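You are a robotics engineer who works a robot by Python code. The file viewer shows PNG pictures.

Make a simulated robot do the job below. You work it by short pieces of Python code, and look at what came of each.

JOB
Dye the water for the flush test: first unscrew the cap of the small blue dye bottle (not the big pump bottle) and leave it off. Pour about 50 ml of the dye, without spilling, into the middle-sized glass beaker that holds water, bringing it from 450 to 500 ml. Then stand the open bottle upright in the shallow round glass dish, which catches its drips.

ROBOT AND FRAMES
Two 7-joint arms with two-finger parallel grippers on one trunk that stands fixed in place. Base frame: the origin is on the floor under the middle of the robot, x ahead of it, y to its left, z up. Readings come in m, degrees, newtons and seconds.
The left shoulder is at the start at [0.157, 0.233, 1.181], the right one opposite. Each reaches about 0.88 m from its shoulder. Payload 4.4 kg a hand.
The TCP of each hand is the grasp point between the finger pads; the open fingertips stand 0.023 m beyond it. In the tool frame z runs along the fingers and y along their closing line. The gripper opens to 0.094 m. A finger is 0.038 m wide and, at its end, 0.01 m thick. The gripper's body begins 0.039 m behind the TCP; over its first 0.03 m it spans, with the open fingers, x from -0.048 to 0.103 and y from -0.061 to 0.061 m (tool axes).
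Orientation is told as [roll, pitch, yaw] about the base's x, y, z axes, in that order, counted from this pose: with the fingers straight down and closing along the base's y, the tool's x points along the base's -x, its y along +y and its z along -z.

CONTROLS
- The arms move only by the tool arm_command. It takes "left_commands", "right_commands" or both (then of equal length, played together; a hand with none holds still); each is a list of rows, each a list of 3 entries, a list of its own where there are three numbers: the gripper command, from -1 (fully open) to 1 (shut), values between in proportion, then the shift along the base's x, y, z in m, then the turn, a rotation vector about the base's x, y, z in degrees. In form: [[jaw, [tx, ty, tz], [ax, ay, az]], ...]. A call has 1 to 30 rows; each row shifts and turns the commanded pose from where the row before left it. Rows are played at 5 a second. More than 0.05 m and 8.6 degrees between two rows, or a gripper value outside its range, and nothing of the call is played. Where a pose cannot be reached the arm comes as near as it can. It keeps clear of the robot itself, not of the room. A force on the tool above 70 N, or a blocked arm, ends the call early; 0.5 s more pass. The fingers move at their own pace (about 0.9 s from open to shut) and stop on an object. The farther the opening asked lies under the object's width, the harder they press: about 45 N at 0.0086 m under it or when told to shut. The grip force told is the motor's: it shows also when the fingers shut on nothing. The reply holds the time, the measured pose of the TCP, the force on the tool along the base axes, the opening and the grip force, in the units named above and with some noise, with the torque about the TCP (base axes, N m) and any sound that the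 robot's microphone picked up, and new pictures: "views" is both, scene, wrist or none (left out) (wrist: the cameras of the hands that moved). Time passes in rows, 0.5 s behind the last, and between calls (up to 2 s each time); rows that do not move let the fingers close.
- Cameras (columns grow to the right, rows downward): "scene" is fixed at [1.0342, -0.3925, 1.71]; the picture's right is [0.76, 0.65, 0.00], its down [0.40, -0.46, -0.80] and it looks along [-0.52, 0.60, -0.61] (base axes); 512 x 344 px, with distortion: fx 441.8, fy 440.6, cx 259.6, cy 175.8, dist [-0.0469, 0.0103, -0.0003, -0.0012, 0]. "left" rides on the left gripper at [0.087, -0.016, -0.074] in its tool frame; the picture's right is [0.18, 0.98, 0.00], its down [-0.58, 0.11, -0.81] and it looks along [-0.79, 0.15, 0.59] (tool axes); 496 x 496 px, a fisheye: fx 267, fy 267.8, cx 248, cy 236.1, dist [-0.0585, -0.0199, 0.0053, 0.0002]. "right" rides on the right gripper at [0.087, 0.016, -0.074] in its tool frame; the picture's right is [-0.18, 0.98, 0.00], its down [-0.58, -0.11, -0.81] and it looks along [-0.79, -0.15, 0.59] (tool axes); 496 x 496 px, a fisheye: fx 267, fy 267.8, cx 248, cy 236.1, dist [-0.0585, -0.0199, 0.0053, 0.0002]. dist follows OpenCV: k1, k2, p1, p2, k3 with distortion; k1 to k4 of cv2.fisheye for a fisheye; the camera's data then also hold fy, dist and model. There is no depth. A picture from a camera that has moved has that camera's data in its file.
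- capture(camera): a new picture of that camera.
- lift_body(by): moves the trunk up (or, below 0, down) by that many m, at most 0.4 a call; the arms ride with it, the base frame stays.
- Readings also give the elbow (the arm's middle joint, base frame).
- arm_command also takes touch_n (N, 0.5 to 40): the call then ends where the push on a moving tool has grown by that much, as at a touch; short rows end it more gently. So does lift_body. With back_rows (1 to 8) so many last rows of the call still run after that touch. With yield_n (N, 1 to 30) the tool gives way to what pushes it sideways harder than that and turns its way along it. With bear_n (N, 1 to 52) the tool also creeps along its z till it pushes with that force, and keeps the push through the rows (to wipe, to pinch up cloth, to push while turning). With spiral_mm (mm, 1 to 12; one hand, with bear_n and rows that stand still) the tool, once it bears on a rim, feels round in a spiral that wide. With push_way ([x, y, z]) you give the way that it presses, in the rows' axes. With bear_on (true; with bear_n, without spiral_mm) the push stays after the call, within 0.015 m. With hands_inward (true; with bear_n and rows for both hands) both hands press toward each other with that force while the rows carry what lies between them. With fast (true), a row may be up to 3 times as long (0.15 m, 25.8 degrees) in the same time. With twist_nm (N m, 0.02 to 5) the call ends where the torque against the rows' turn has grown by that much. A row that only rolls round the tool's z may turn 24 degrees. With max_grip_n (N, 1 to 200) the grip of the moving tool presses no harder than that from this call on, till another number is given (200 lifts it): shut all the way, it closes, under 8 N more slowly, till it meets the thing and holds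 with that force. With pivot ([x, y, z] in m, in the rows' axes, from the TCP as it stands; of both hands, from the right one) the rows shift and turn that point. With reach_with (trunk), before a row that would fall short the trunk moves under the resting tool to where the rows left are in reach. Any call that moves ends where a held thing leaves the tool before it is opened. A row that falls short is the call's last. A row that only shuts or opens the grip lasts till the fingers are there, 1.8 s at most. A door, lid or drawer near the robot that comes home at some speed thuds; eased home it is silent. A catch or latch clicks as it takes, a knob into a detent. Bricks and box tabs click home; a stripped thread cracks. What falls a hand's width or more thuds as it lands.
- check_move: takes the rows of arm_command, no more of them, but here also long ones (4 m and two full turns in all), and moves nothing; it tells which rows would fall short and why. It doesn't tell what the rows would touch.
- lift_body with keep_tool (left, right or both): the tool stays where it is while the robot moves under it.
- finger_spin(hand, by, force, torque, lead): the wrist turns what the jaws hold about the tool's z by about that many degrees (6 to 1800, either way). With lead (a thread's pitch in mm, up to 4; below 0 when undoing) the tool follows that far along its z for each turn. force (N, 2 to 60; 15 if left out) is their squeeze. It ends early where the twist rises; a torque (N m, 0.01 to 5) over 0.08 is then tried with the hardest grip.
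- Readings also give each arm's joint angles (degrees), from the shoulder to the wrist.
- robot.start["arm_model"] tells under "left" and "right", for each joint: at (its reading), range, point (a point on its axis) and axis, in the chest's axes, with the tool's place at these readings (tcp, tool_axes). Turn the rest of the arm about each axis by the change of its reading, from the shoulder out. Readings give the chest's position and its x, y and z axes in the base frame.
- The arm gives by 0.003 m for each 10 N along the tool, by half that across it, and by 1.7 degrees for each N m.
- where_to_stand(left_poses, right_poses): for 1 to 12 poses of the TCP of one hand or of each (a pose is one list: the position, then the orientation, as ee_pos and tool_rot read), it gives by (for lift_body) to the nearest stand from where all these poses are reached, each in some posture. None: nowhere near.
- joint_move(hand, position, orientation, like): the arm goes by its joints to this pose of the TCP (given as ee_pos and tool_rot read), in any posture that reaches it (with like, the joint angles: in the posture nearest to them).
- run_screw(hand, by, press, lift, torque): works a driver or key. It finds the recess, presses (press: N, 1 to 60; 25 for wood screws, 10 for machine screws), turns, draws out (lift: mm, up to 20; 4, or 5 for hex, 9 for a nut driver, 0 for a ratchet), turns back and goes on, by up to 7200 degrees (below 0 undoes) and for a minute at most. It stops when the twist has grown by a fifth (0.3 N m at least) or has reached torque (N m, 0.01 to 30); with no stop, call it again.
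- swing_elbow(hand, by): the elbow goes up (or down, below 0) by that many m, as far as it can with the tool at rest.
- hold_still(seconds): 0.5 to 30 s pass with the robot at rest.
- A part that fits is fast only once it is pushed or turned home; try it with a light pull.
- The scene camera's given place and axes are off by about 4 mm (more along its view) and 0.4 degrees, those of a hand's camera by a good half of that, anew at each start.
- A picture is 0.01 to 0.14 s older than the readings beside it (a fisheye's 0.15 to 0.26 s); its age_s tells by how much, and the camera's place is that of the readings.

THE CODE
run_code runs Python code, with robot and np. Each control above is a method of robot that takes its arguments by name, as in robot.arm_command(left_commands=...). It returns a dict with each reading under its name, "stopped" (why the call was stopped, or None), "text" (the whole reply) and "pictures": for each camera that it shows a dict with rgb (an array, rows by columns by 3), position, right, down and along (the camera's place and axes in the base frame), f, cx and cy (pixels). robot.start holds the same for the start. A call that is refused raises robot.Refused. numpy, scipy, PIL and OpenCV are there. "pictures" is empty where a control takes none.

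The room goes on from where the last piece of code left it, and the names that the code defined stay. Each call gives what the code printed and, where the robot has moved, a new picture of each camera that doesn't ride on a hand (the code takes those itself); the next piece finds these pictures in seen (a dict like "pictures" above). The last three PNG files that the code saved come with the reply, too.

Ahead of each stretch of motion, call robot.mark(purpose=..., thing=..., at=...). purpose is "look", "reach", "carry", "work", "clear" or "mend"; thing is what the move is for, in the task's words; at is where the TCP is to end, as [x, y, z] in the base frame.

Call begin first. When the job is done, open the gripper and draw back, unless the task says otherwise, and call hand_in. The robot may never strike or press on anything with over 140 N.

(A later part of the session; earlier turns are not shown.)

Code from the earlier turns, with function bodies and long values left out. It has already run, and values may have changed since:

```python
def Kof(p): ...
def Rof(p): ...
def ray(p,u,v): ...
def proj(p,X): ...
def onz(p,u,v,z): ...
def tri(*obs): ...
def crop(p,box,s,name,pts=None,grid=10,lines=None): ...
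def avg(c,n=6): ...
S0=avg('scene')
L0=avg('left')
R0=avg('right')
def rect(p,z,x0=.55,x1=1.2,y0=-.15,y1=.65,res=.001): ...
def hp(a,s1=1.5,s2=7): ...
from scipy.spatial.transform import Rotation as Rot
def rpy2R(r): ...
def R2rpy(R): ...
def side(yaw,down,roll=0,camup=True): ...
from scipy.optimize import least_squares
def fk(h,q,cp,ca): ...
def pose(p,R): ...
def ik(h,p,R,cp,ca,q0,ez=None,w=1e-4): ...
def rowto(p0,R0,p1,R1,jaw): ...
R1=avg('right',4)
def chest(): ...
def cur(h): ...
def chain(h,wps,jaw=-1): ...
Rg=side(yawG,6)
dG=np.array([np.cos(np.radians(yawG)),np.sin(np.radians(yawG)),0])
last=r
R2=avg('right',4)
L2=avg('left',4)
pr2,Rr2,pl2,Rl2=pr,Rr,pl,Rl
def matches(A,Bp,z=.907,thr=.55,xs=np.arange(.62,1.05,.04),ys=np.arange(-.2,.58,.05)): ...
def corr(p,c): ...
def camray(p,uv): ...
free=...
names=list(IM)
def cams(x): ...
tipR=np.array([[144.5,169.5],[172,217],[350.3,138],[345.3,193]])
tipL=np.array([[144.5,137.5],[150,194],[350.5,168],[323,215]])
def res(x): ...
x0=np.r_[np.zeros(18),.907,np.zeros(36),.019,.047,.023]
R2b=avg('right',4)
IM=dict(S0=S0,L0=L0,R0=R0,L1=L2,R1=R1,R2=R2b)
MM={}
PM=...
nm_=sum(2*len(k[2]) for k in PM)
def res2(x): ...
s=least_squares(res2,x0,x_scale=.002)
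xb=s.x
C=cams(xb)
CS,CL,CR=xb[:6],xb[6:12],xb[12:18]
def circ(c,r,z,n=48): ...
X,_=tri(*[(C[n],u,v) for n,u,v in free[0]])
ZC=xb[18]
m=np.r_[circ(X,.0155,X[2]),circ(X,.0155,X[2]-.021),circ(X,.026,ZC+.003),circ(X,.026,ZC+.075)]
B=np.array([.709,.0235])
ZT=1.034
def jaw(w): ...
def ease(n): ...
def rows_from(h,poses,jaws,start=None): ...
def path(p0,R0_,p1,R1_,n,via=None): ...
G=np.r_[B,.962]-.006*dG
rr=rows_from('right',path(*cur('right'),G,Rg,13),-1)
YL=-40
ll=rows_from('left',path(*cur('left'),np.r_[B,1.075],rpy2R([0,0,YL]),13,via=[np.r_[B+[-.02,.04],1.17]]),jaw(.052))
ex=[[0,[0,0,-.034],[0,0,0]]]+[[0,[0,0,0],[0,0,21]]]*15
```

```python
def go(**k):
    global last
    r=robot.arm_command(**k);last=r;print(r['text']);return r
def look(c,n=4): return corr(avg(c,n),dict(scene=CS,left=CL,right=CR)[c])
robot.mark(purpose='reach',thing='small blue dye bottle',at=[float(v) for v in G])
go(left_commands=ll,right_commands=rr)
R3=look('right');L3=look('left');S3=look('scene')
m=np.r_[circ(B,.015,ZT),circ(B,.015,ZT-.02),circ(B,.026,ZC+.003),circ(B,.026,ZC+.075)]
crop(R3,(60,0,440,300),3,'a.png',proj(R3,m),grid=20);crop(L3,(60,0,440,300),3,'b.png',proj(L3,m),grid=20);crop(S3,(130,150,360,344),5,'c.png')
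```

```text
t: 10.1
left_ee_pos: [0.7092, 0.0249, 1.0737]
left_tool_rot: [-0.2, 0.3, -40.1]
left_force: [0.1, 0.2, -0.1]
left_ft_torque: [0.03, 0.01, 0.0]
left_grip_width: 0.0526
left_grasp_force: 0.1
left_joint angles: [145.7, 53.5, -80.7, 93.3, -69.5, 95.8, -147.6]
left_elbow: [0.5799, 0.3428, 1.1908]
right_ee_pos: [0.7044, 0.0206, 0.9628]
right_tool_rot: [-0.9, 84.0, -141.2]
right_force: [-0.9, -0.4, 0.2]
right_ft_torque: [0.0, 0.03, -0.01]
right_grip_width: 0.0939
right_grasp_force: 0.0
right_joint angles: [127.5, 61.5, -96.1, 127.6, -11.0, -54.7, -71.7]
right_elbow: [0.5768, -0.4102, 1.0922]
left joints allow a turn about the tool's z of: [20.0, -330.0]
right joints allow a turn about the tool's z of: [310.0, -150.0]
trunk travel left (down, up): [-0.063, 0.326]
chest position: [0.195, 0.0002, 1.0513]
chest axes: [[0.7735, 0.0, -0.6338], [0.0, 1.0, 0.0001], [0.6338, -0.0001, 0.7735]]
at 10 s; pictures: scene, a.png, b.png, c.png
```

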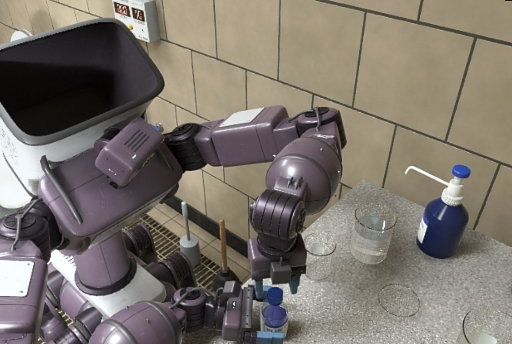

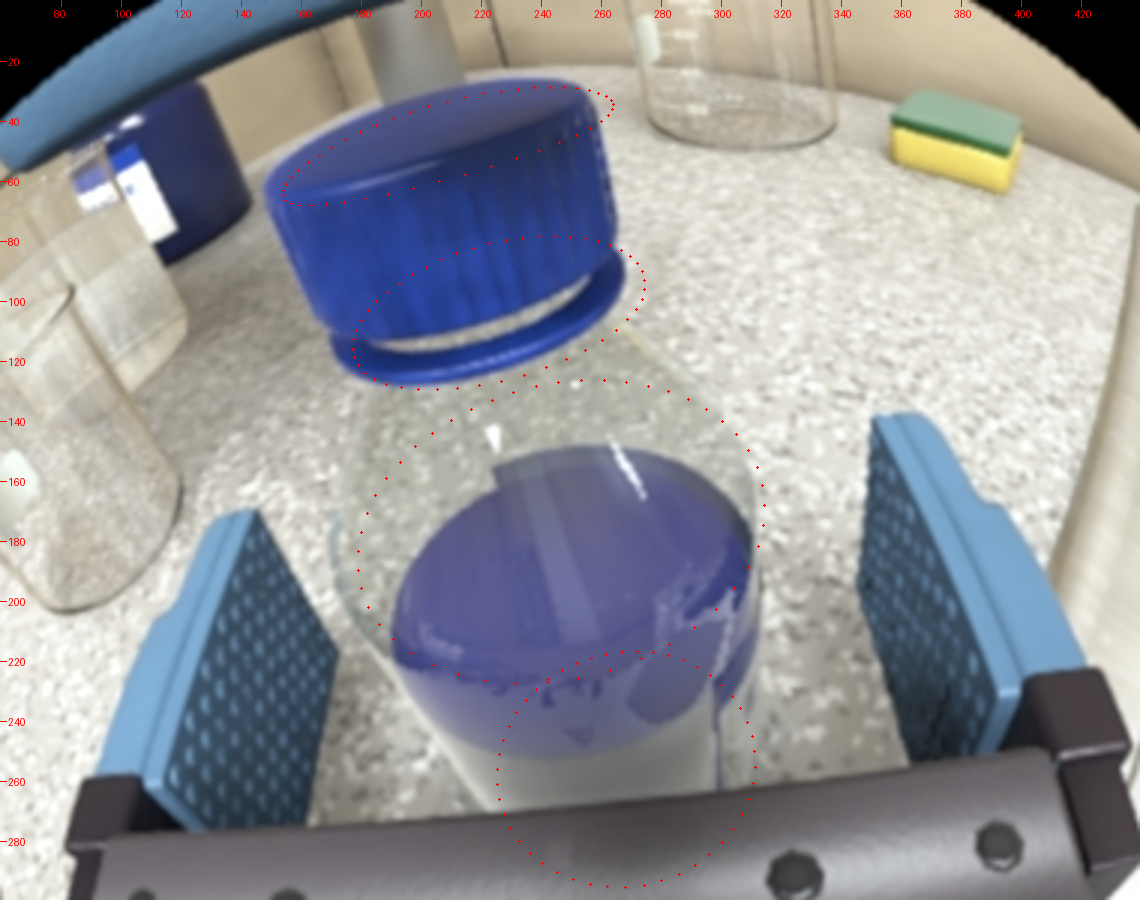

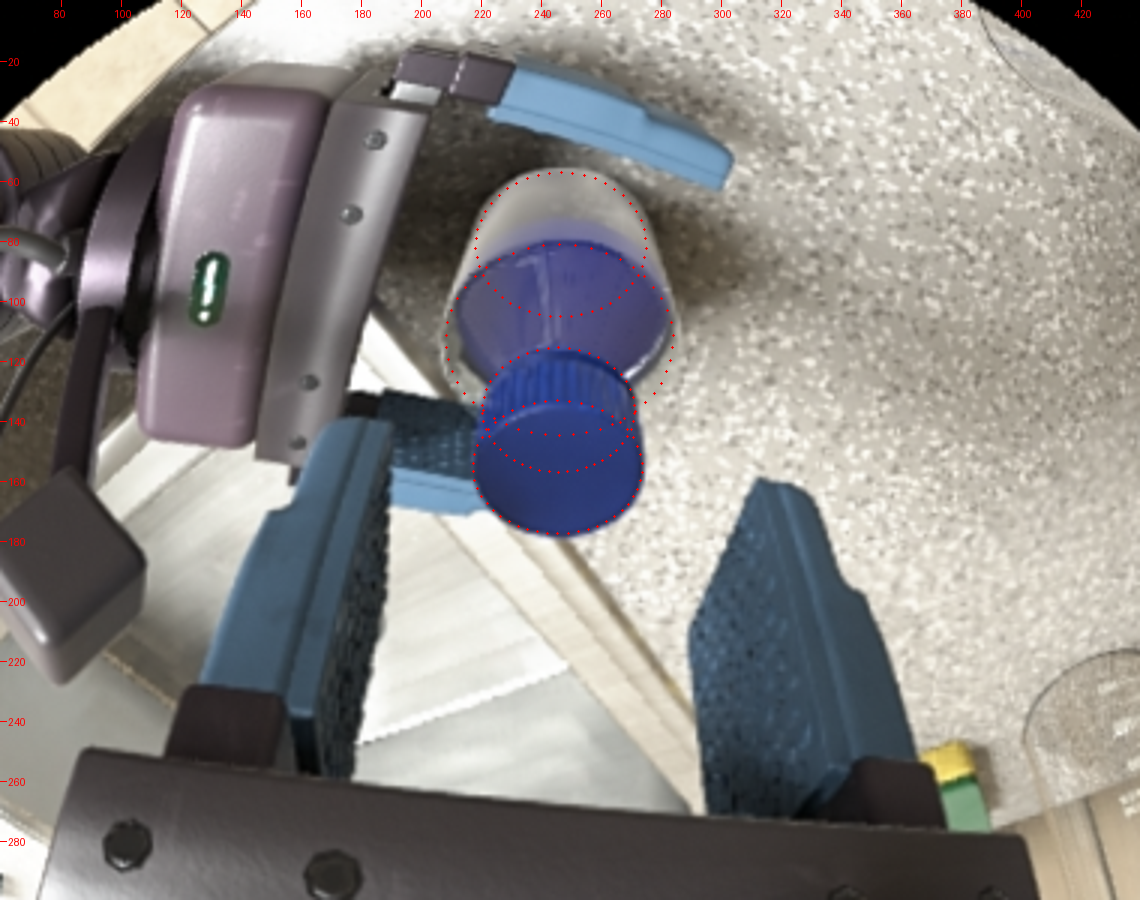

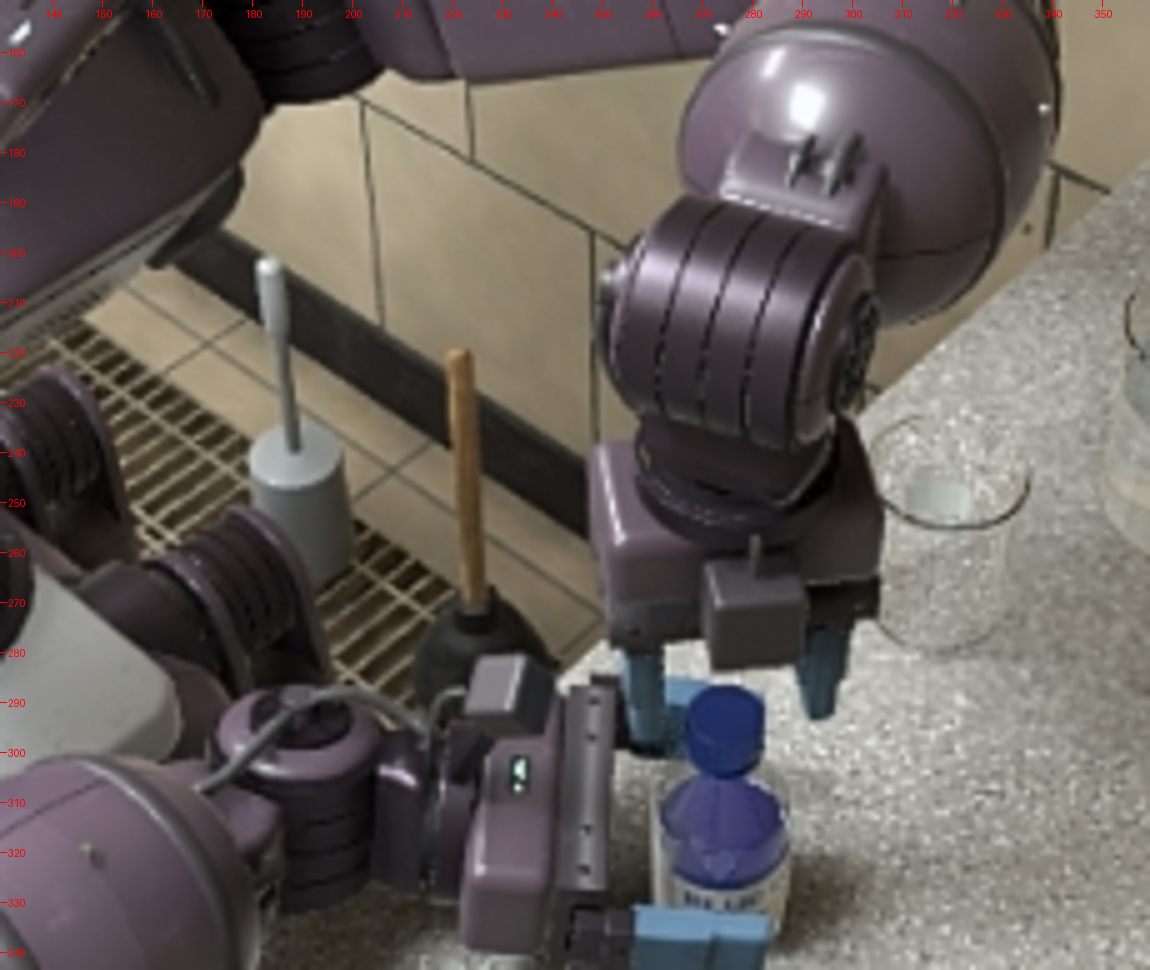

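```python
Z=[0,0,0]
robot.mark(purpose='reach',thing='cap of the dye bottle',at=[.709,.0235,1.0425])
ll=rows_from('left',path(*cur('left'),np.r_[B,1.0425],rpy2R([0,0,YL]),7),jaw(.052))
rr=[[j,Z,Z] for j in (jaw(.07),jaw(.06),jaw(.054),jaw(.048),jaw(.04),1,1)]
go(left_commands=ll,right_commands=rr)
R4=look('right');L4=look('left');S4=look('scene')
crop(R4,(60,0,440,300),3,'a.png',proj(R4,m),grid=20);crop(L4,(60,0,440,300),3,'b.png',proj(L4,m),grid=20);crop(S4,(180,200,360,344),6,'c.png')
```

```text
t: 11.8
left_ee_pos: [0.7099, 0.0229, 1.0442]
left_tool_rot: [-0.1, -0.2, -40.0]
left_force: [0.6, -0.2, 0.5]
left_ft_torque: [-0.02, -0.03, 0.0]
left_grip_width: 0.0526
left_grasp_force: 0.0
left_joint angles: [143.0, 53.6, -81.2, 95.6, -71.9, 93.0, -146.5]
left_elbow: [0.5849, 0.3452, 1.177]
right_ee_pos: [0.7043, 0.0207, 0.9629]
right_tool_rot: [-0.4, 83.9, -140.8]
right_force: [0.3, 0.4, 0.0]
right_ft_torque: [-0.01, 0.01, -0.01]
right_grip_width: 0.0529
right_grasp_force: 45.1
right_joint angles: [127.6, 61.5, -96.1, 127.7, -11.0, -54.7, -71.8]
right_elbow: [0.5768, -0.4102, 1.0922]
left joints allow a turn about the tool's z of: [20.0, -330.0]
right joints allow a turn about the tool's z of: [310.0, -150.0]
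trunk travel left (down, up): [-0.063, 0.326]
chest position: [0.1951, 0.0003, 1.0512]
chest axes: [[0.7734, 0.0, -0.634], [0.0, 1.0, 0.0], [0.634, 0.0, 0.7734]]
at 12 s; pictures: scene, a.png, b.png, c.png
```

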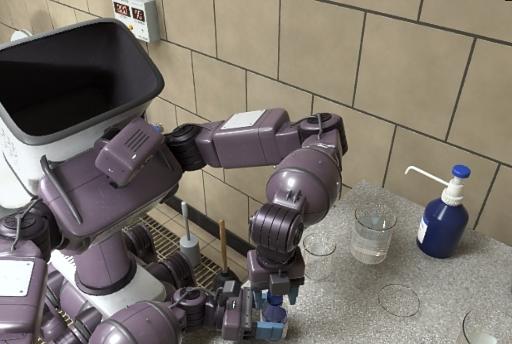

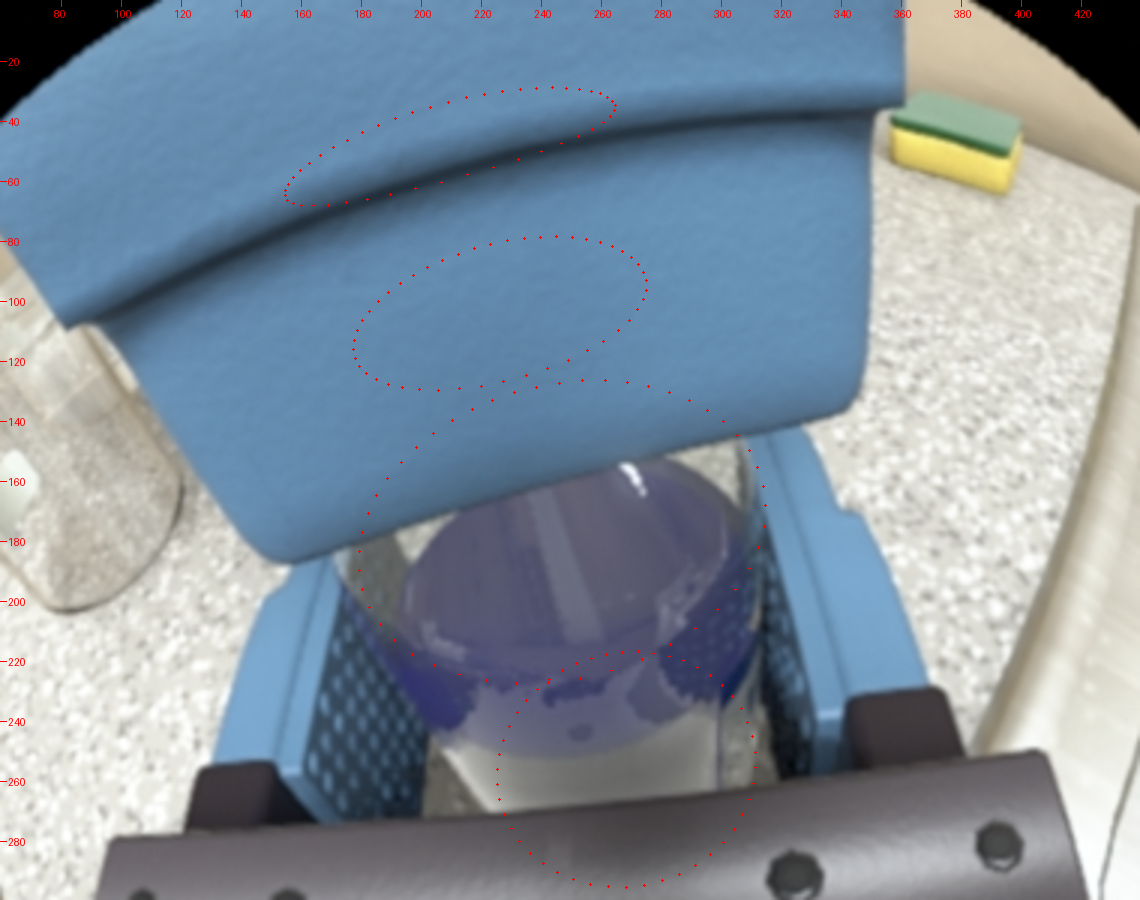

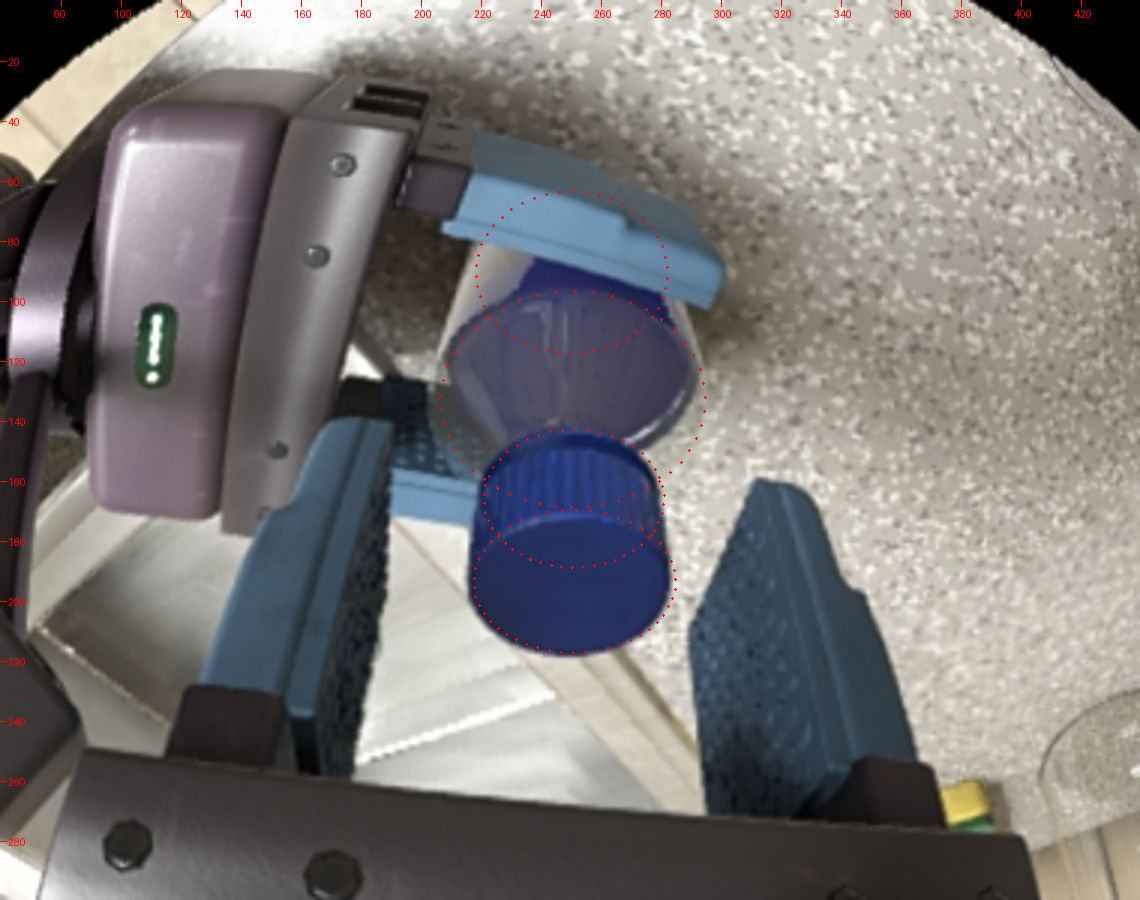

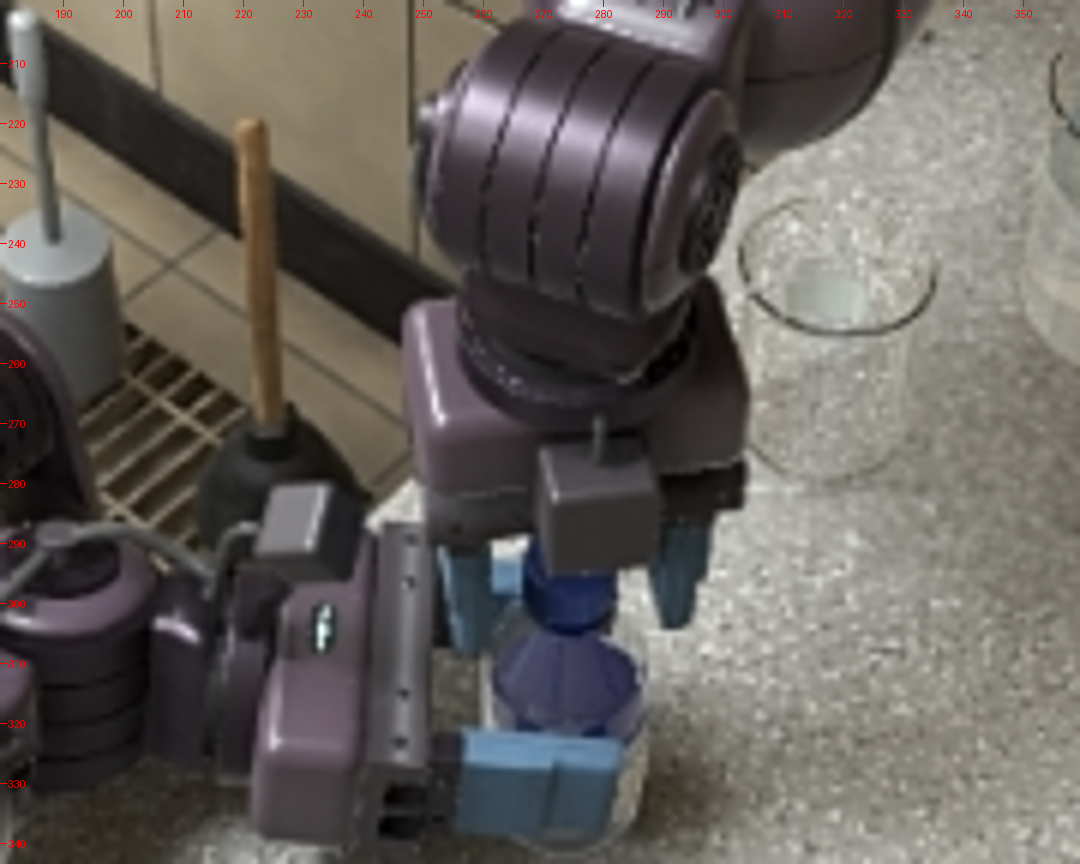

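```python
def toolfromcam(h):
    p=robot.capture(camera=h)['pictures'][h]
    sg=-1 if h=='left' else 1
    al=np.array([-.7934,-sg*.1486,.5903]);rt=np.array([-sg*.1841,.9829,0]);dn=np.cross(al,rt)
    Mc=np.array([rt,dn,al]);R=Rof(p).T@Mc;U,_,V=np.linalg.svd(R);R=U@V
    return p['position']-R@np.array([.0875,sg*.0164,-.0735]),R
for h in('left','right'):
    t,R=toolfromcam(h);print(t,R2rpy(R))
lat=np.array([-dG[1],dG[0],0])
def onplane(p,u,v,X0,n):
    o,d=ray(p,u,v);return o+d*((X0-o)@n)/(d@n)
X0=np.r_[B,1.03]
for uv in [(97,111),(349.5,42),(135,170),(347.5,115)]:
    X=onplane(R4,*uv,X0-.034*dG,dG);print('finger',(X-X0)@lat,X[2])
for uv in [(148,62),(257,33),(168,107),(265,78)]:
    X=onplane(R3,*uv,X0-.003*dG,dG);print('cap',(X-X0)@lat,X[2])
print(onplane(R4,250,158,X0-.035*dG,dG))
def fitcirc(obs,x0,fix={}):
    # obs: list of (pic,[uv...]); params cx,cy,z,r
    idx=[i for i in range(4) if i not in fix]
    def full(x):
        y=np.zeros(4);y[idx]=x
        for i,v in fix.items(): y[i]=v
        return y
    def f(x):
        y=full(x);e=[]
        for p,uvs in obs:
            c=proj(p,circ(y,y[3],y[2],360)).astype(np.float32)
            c=c.astype(float);c=proj(p,circ(y,y[3],y[2],360))
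            for uv in uvs:
                i=np.argmin(np.linalg.norm(c-uv,axis=1));t=c[(i+1)%360]-c[i-1];t/=np.linalg.norm(t);d=uv-c[i];e.append(d[0]*t[1]-d[1]*t[0])
        return e
    s=least_squares(f,np.array(x0,float)[idx],x_scale=.001);return full(s.x),np.std(s.fun)
print(fitcirc([(L4,[(215.5,193),(282.5,193),(249,217.7),(249,170)]),(L3,[(217.3,153),(273.8,155),(245,178.5),(245,133.5)]),(C['S0'],[(266.6,292.3),(282.4,292.3),(274.5,286),(274.5,298.7)])],[*B,ZT,.015]))
```

```text
[0.7099 0.0216 1.0454] [ -0.1919  -0.1524 -40.0614]
[0.7025 0.0216 0.9624] [  -0.4272   84.0492 -140.6928]
finger 0.01571602622384715 1.0384243045454933
finger -0.025919330063172215 1.041375962590708
finger 0.01569716500430436 1.022164828777976
finger -0.025740031243109942 1.0270669055734323
cap 0.016228424217159906 1.034957383288482
cap -0.013289152912126451 1.035346896439679
cap 0.016212005789661473 1.0179370868354631
cap -0.013009395740560146 1.0207423444119879
[ 0.6871 -0.0048  1.0201]
(array([0.7087, 0.023 , 1.0345, 0.015 ]), np.float64(0.597489247214771))
at 12 s; pictures: none, as the robot has not moved
```

```python
robot.mark(purpose='work',thing='cap of the dye bottle',at=[.7087,.023,1.045])
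r=go(left_commands=[[jaw(.036),[-.001,.0005,-.002],Z],[jaw(.026),Z,Z],[1,Z,Z],[1,Z,Z]])
L5=look('left',2)
if np.linalg.norm(r['left_force'])<8 and .025<r['left_grip_width']<.033:
    an=[4,8,12,16,20,20,20,20,20,20,20,20,20,20,20,20,16,12,8,4];print(sum(an))
    r=go(left_commands=[[1,[0,0,.003*a/360],[0,0,a]] for a in an],twist_nm=2.0)
R6=look('right');L6=look('left');S6=look('scene')
crop(R6,(60,0,440,300),3,'a.png',proj(R6,m),grid=20);crop(L6,(60,0,440,300),3,'b.png',proj(L6,m),grid=20);crop(S6,(180,200,360,344),6,'c.png')
```

```text
t: 13.0
left_ee_pos: [0.7099, 0.0225, 1.0427]
left_tool_rot: [0.5, -0.3, -39.9]
left_force: [2.2, 1.9, 0.2]
left_mean force: [2.35, 2.53, 0.48]
left_ft_torque: [0.0, -0.07, 0.0]
left_grip_width: 0.0284
left_grasp_force: 44.3
left_joint angles: [143.0, 53.7, -81.4, 96.1, -72.4, 92.9, -145.9]
left_elbow: [0.5822, 0.3487, 1.1765]
right_ee_pos: [0.7035, 0.0204, 0.9624]
right_tool_rot: [-1.0, 84.2, -141.2]
right_force: [-2.1, -2.3, -0.3]
right_mean force: [-1.87, -2.1, 0.22]
right_ft_torque: [0.08, -0.12, 0.02]
right_grip_width: 0.0529
right_grasp_force: 44.6
right_joint angles: [127.4, 61.6, -96.0, 127.8, -11.3, -54.9, -71.6]
right_elbow: [0.5759, -0.4157, 1.088]
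left joints allow a turn about the tool's z of: [20.0, -330.0]
trunk travel left (down, up): [-0.063, 0.326]
chest position: [0.1951, 0.0002, 1.0512]
chest axes: [[0.7734, 0.0001, -0.634], [0.0, 1.0, 0.0001], [0.634, -0.0001, 0.7734]]
320
t: 17.4
left_ee_pos: [0.7087, 0.0227, 1.0455]
left_tool_rot: [0.3, 0.0, -79.8]
left_force: [1.9, 1.1, 0.8]
left_ft_torque: [0.03, 0.03, -0.01]
left_grip_width: 0.0284
left_grasp_force: 43.5
left_joint angles: [156.4, 53.4, -100.6, 95.8, -62.2, 81.7, 169.1]
left_elbow: [0.5579, 0.3323, 1.2432]
right_ee_pos: [0.7039, 0.0211, 0.9645]
right_tool_rot: [-1.8, 84.2, -142.1]
right_force: [-0.9, -2.5, -0.6]
right_ft_torque: [0.11, -0.03, -0.04]
right_grip_width: 0.0529
right_grasp_force: 44.7
right_joint angles: [127.3, 61.5, -96.0, 127.6, -11.3, -54.7, -71.5]
right_elbow: [0.5727, -0.4122, 1.0882]
left joints allow a turn about the tool's z of: [350.0, -10.0]
trunk travel left (down, up): [-0.063, 0.326]
chest position: [0.1962, 0.0007, 1.0531]
chest axes: [[0.7745, 0.0, -0.6325], [0.0, 1.0, 0.0], [0.6325, 0.0, 0.7745]]
at 17 s; pictures: scene, a.png, b.png, c.png
```

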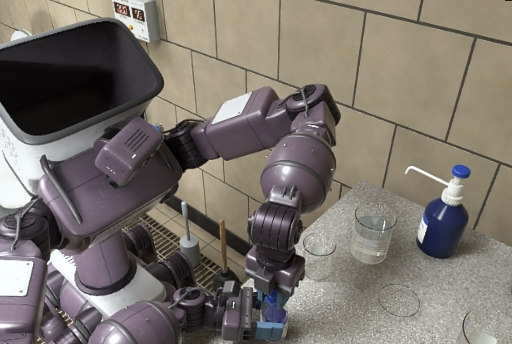

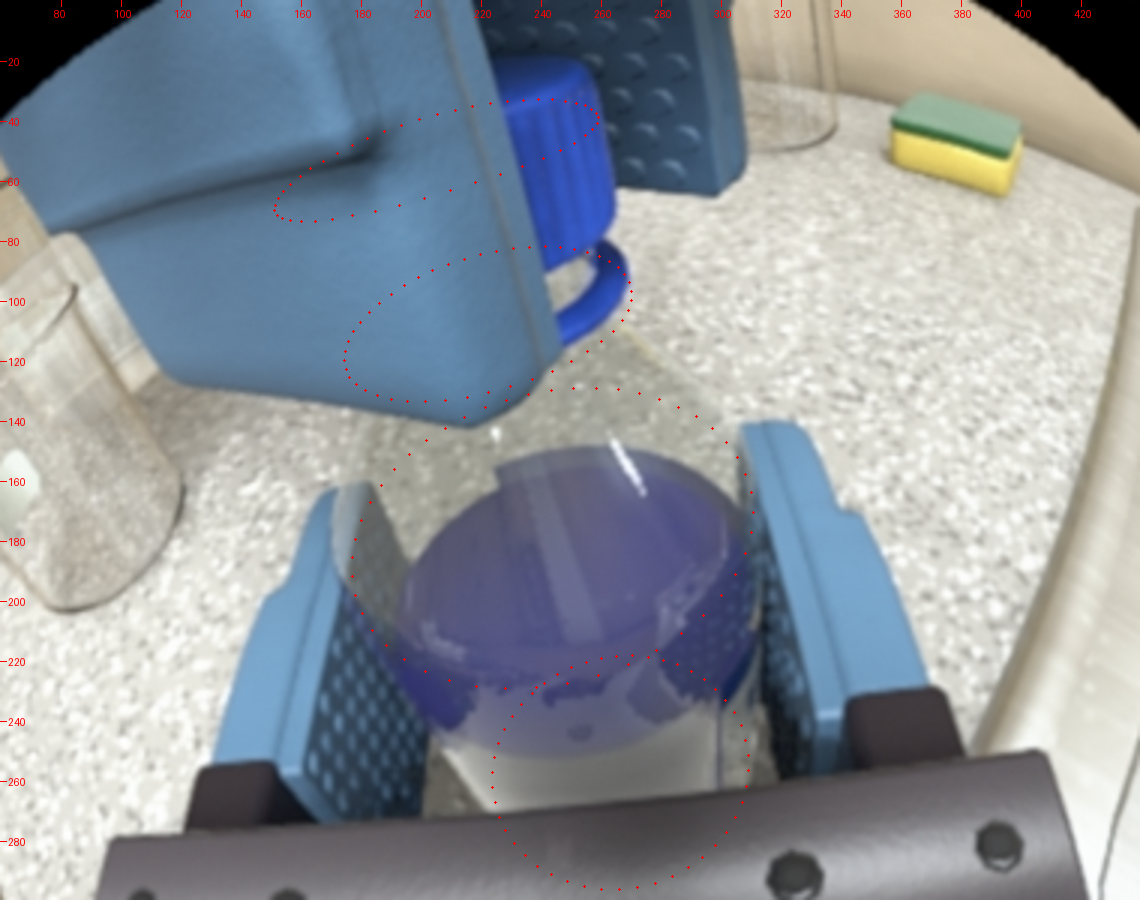

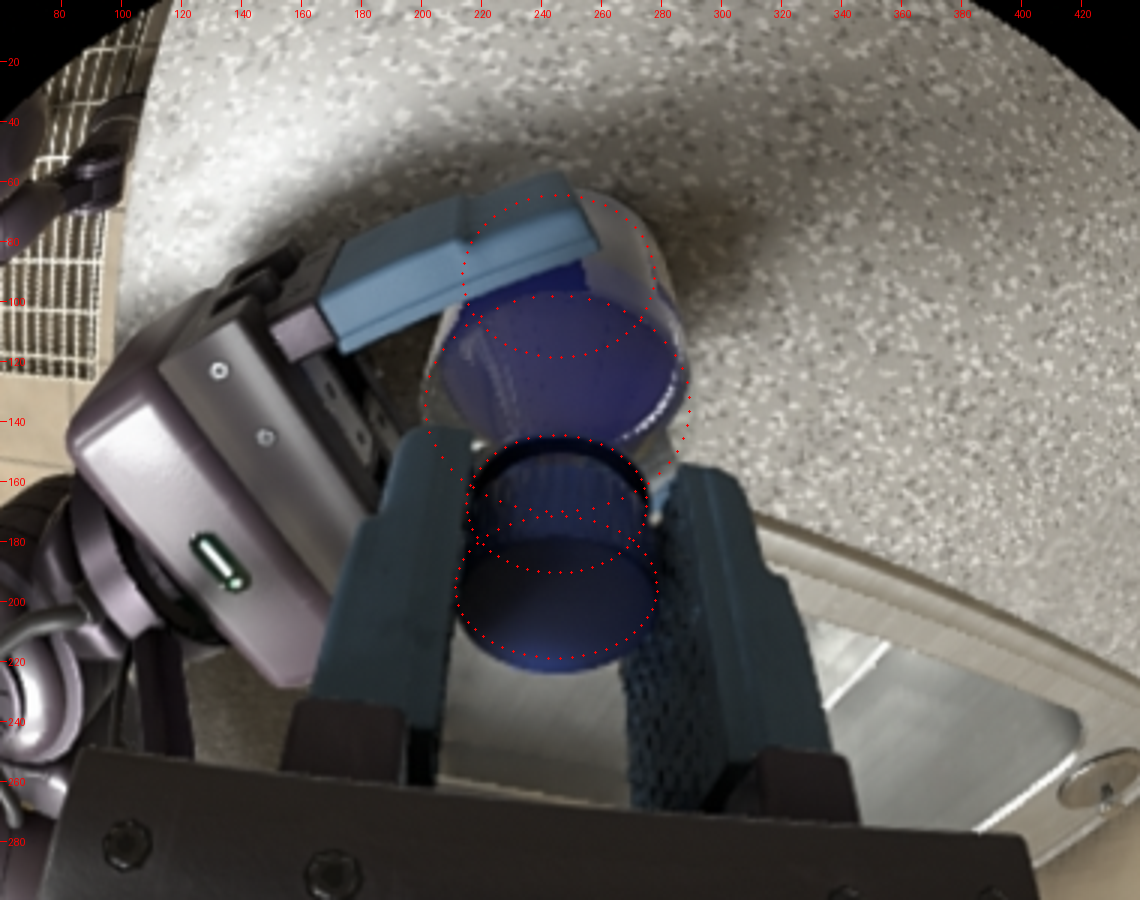

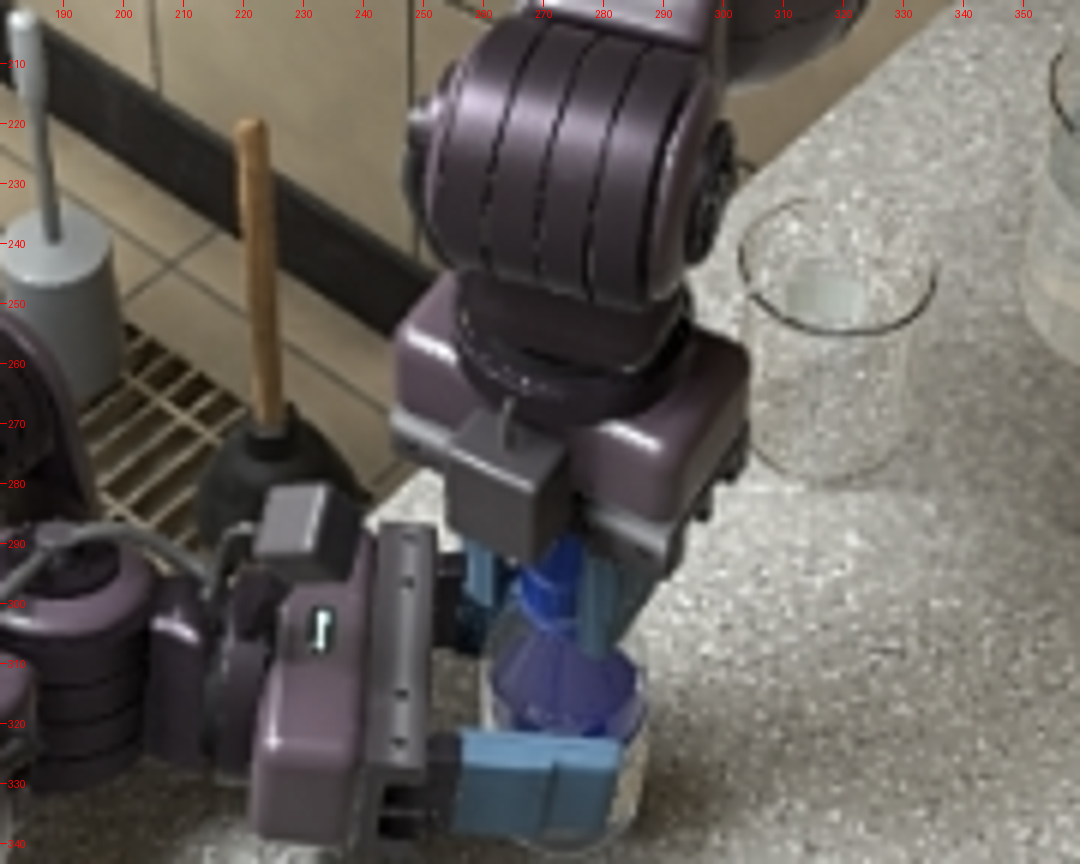

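```python
robot.mark(purpose='work',thing='cap of the dye bottle',at=[.7087,.023,1.0485])
r=go(left_commands=[[1,[0,0,.0015],Z]]*2,touch_n=5)
R7=look('right',2);crop(R7,(60,0,440,300),3,'a.png',grid=20)
```

```text
t: 18.2
left_ee_pos: [0.7096, 0.0223, 1.0476]
left_tool_rot: [0.3, -0.1, -80.1]
left_force: [0.3, 0.5, -0.4]
left_ft_torque: [0.02, -0.03, -0.01]
left_grip_width: 0.0284
left_grasp_force: 43.6
left_joint angles: [156.6, 53.5, -100.4, 95.7, -62.1, 81.9, 168.9]
left_elbow: [0.5574, 0.3365, 1.2418]
right_ee_pos: [0.704, 0.0214, 0.9648]
right_tool_rot: [-0.7, 84.1, -140.9]
right_force: [-0.8, -1.1, -0.5]
right_ft_torque: [0.09, -0.03, 0.01]
right_grip_width: 0.0529
right_grasp_force: 44.7
right_joint angles: [127.3, 61.5, -96.1, 127.6, -11.3, -54.7, -71.6]
right_elbow: [0.5728, -0.4115, 1.091]
left joints allow a turn about the tool's z of: [350.0, -10.0]
trunk travel left (down, up): [-0.063, 0.326]
chest position: [0.1961, 0.0007, 1.0532]
chest axes: [[0.7747, 0.0, -0.6323], [0.0, 1.0, -0.0001], [0.6323, 0.0, 0.7747]]
at 18 s; pictures: scene, a.png
```

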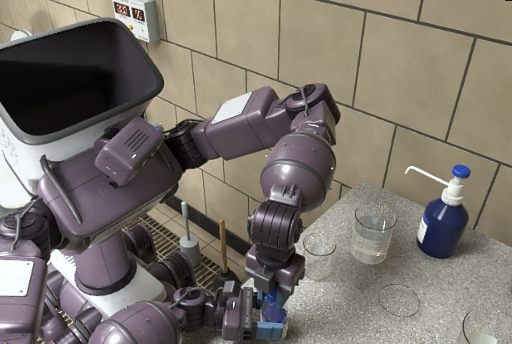

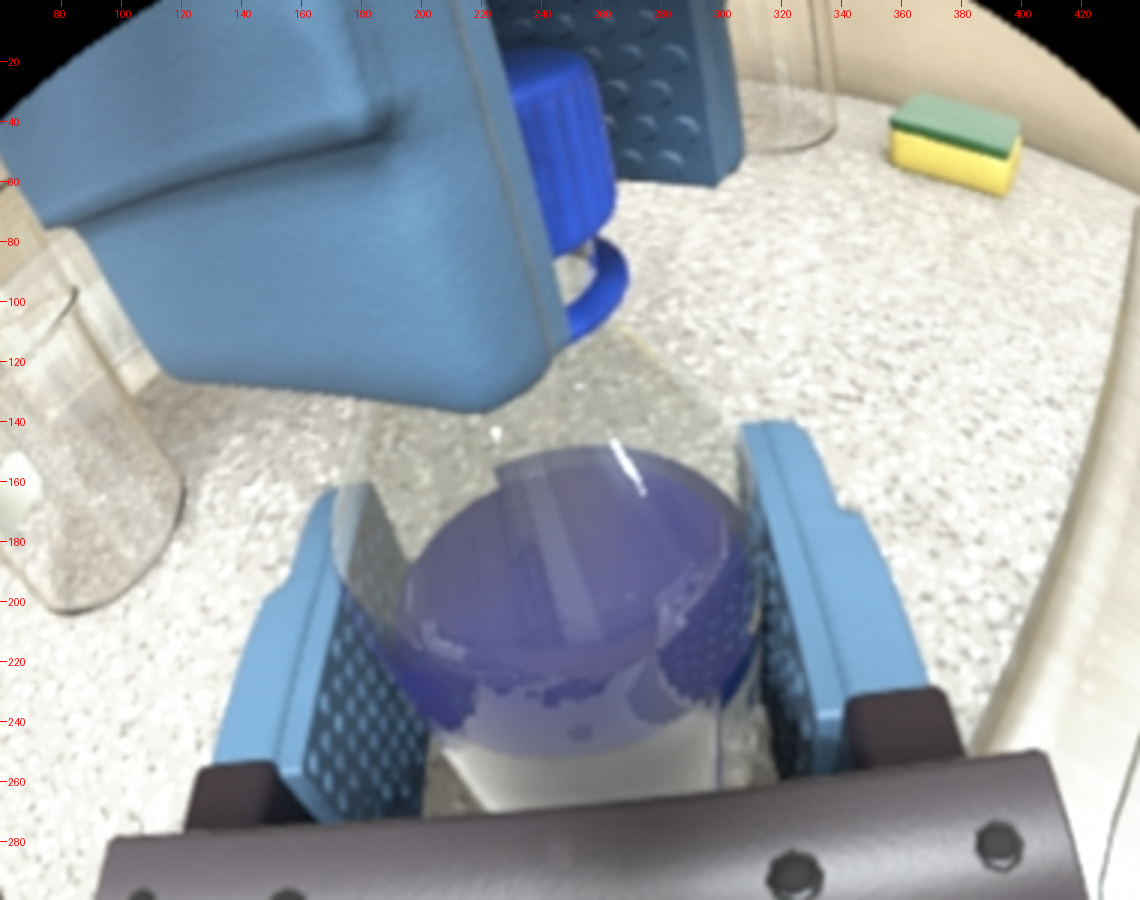

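```python
robot.mark(purpose='carry',thing='cap of the dye bottle',at=[.709,.023,1.075])
r=go(left_commands=[[1,[0,0,.003],Z]]*2+[[1,[0,0,.005],Z]]*4,touch_n=5)
R7=look('right',4);crop(R7,(60,0,440,300),3,'a.png',grid=20)
L7=look('left',4);crop(L7,(60,0,440,300),3,'b.png',grid=20)
```

```text
t: 19.8
left_ee_pos: [0.7073, 0.0229, 1.0734]
left_tool_rot: [0.3, -0.2, -80.1]
left_force: [-0.1, -0.4, -0.1]
left_ft_torque: [0.04, -0.05, 0.0]
left_grip_width: 0.0284
left_grasp_force: 43.4
left_joint angles: [158.2, 53.7, -99.3, 94.1, -60.5, 84.6, 168.2]
left_elbow: [0.5519, 0.3337, 1.2512]
right_ee_pos: [0.7041, 0.0216, 0.9645]
right_tool_rot: [-0.4, 84.0, -140.6]
right_force: [-0.2, -0.4, -0.5]
right_ft_torque: [-0.01, -0.02, 0.0]
right_grip_width: 0.0529
right_grasp_force: 44.7
right_joint angles: [127.4, 61.4, -96.1, 127.5, -11.0, -54.6, -71.7]
right_elbow: [0.5728, -0.4115, 1.091]
left joints allow a turn about the tool's z of: [350.0, -10.0]
trunk travel left (down, up): [-0.063, 0.326]
chest position: [0.1961, 0.0007, 1.0532]
chest axes: [[0.7748, 0.0, -0.6322], [0.0, 1.0, 0.0], [0.6322, 0.0, 0.7748]]
at 20 s; pictures: scene, a.png, b.png
```

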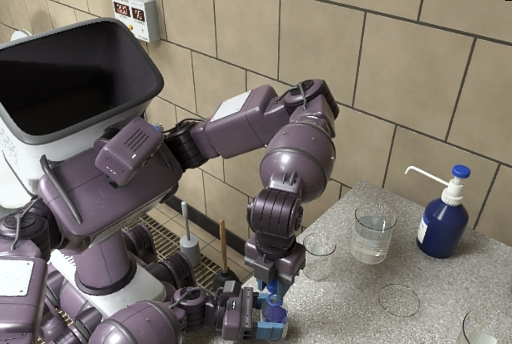

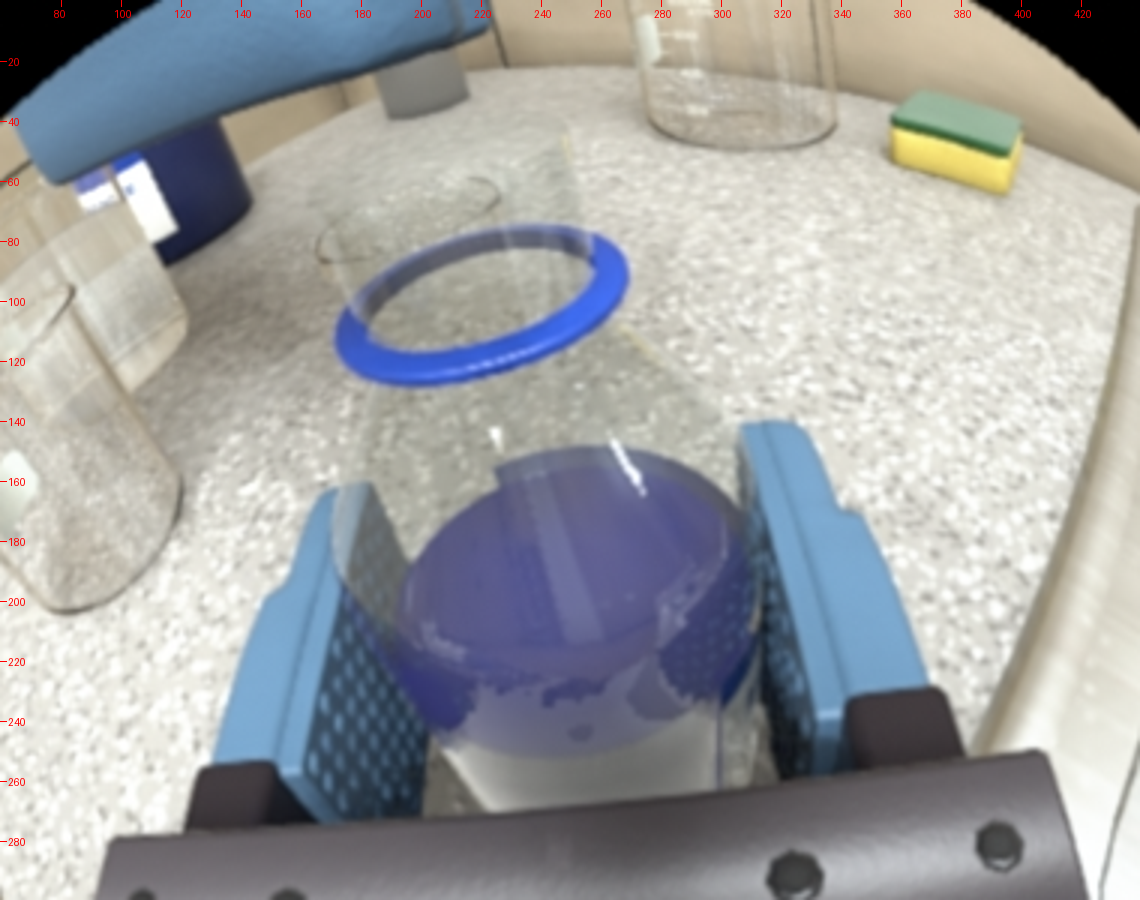

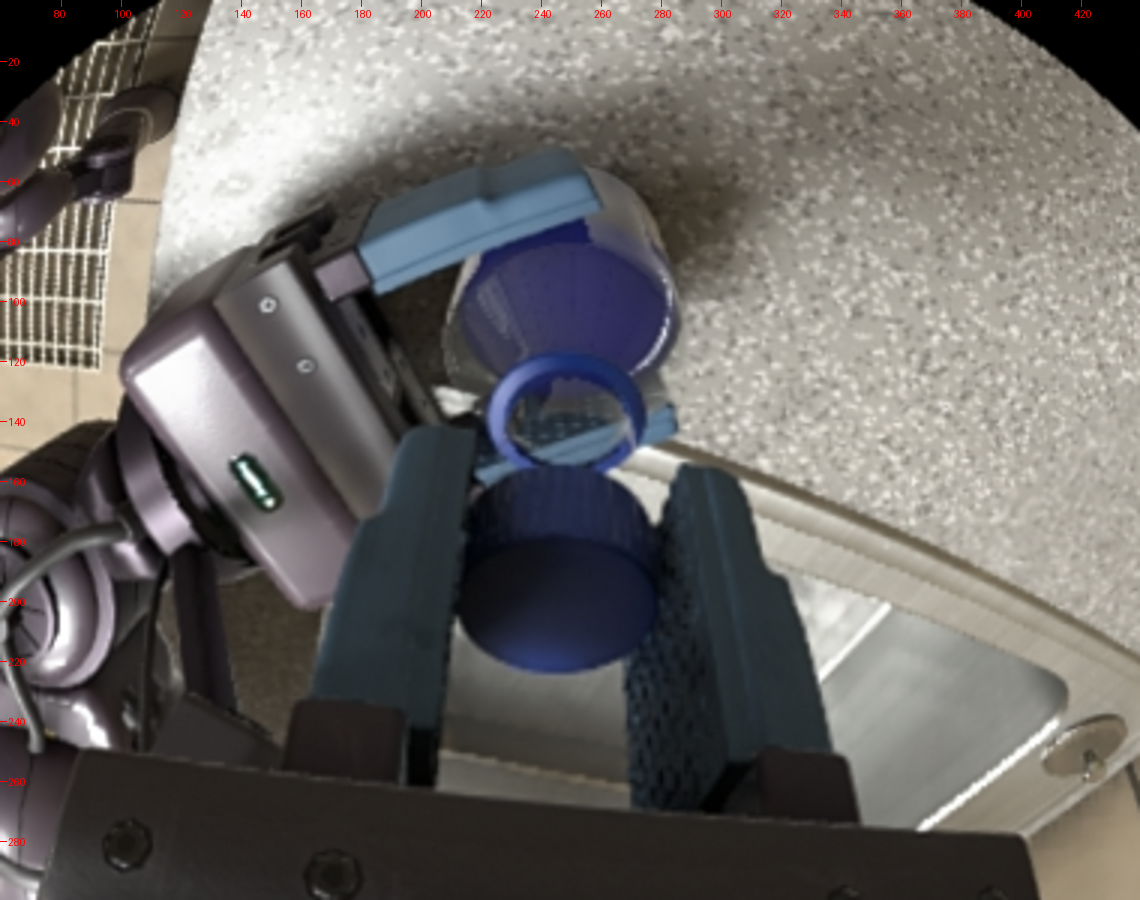

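```python
Sc=C['S0'];Lc=C['L0']
rimS=[(354.8,214),(357,220),(362,224.3),(370,228.3),(380,229.7),(388,228),(393.5,224.3),(396.2,219),(357,207.3)]
rimL=[(222.7,196),(226,189.5),(232,185.3),(241,183.2),(253,184),(260,187),(265.3,193),(266.3,200)]
BK,e=fitcirc([(Sc,rimS),(Lc,rimL)],[.743,.347,1.026,.047]);print('rim',BK,e)
wS=[(354.3,225),(360,216.8),(370,215.3),(385,220.5),(391,229),(386,237.5),(377,240),(363,236.3)]
wL=[(226,187),(233,197),(245,200.5),(257,197.5),(263,188),(245,172.6)]
WS,e=fitcirc([(Sc,wS),(Lc,wL)],[.743,.347,.99,.043]);print('water',WS,e)
SB,e=fitcirc([(Sc,[(302.7,242),(306,249.3),(312,253.5),(320,255),(328,253.7),(333.5,250),(335.3,246),(306,236),(312,233)]),(Lc,[(169.5,157),(173,150),(179,146.3),(186,145.3),(195,147.5),(202,153),(204,158)])],[.68,.217,1,.036]);print('small',SB,e)
DS,e=fitcirc([(Sc,[(377.8,297),(381,289),(388,284.5),(396,283.5),(408,286.7),(416,294),(419,303),(415,312),(403,316),(392,314),(383,307.5)]),(Lc,[(187.6,198),(192,190.5),(203,187),(215,191),(219.3,199),(204,210)]),(C['R2'],[(192.3,103),(195,107),(203,108.3),(234,84),(239,88),(240,93),(234,99)])],[.87,.254,.92,.045]);print('dish',DS,e)
print('wall',onz(Lc,342,5,0),onz(Lc,320,78,0),onz(Sc,200,234,0),onz(Sc,258,268,0))
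mb=np.r_[circ(BK,BK[3],BK[2]),circ(BK,WS[3],WS[2]),circ(BK,WS[3]+.002,ZC+.002),circ(DS,DS[3],DS[2]),circ(DS,DS[3],ZC),circ(SB,SB[3],SB[2]),circ(SB,SB[3]-.002,ZC+.002)]
crop(Sc,(290,190,430,330),8,'a.png',proj(Sc,mb));crop(Lc,(160,115,280,220),9,'b.png',proj(Lc,mb))
CP=np.array([.635,.46,.943])
pp=path(*cur('left'),CP,rpy2R([0,0,-55]),22,via=[[.66,.25,1.11],[.635,.46,1.13],[.635,.46,1.0]])
for p,R in pp: print(p,round(np.linalg.norm(p[:2]-BK[:2])-BK[3],3),round(np.linalg.norm(p[:2]-SB[:2])-SB[3],3))
ll=rows_from('left',pp,1);print(max(np.linalg.norm(k[1]) for k in ll))
print(robot.check_move(left_commands=ll)['text'])
```

```text
rim [0.7421 0.3467 1.0291 0.0467] 0.17387344510848102
water [0.742  0.3467 0.9924 0.042 ] 0.2939302476894956
small [0.6796 0.2166 0.9973 0.0359] 0.15241229139357304
dish [0.8701 0.2552 0.9217 0.0437] 0.35985655266248623
wall [0.2066 0.7449 0.    ] [0.7238 0.7594 0.    ] [-0.3531  0.7088  0.    ] [0.047  0.7339 0.    ]
[0.7062 0.0284 1.0743] 0.274 0.154
[0.703  0.044  1.0767] 0.259 0.138
[0.6981 0.0686 1.0805] 0.235 0.113
[0.6918 0.1008 1.0851] 0.204 0.081
[0.6848 0.1389 1.0898] 0.169 0.042
[0.6773 0.1811 1.094 ] 0.131 -0.0
[0.6697 0.2251 1.0966] 0.095 -0.023
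[0.6626 0.269  1.0968] 0.064 0.019
[0.6561 0.3105 1.0939] 0.047 0.061
[0.6504 0.348  1.0874] 0.045 0.099
[0.6458 0.3802 1.0773] 0.055 0.131
[0.6421 0.4063 1.0637] 0.07 0.157
[0.6394 0.4263 1.0476] 0.083 0.178
[0.6375 0.4405 1.0298] 0.094 0.192
[0.6363 0.4498 1.0116] 0.101 0.201
[0.6356 0.4553 0.9942] 0.105 0.207
[0.6352 0.4582 0.9786] 0.108 0.21
[0.6351 0.4595 0.9656] 0.109 0.211
[0.635  0.4599 0.9556] 0.109 0.211
[0.635  0.46   0.9485] 0.109 0.211
[0.635  0.46   0.9444] 0.109 0.211
[0.635 0.46  0.943] 0.109 0.211
0.044781564832063865
every row is in reach
at 20 s; pictures: scene, a.png, b.png
```

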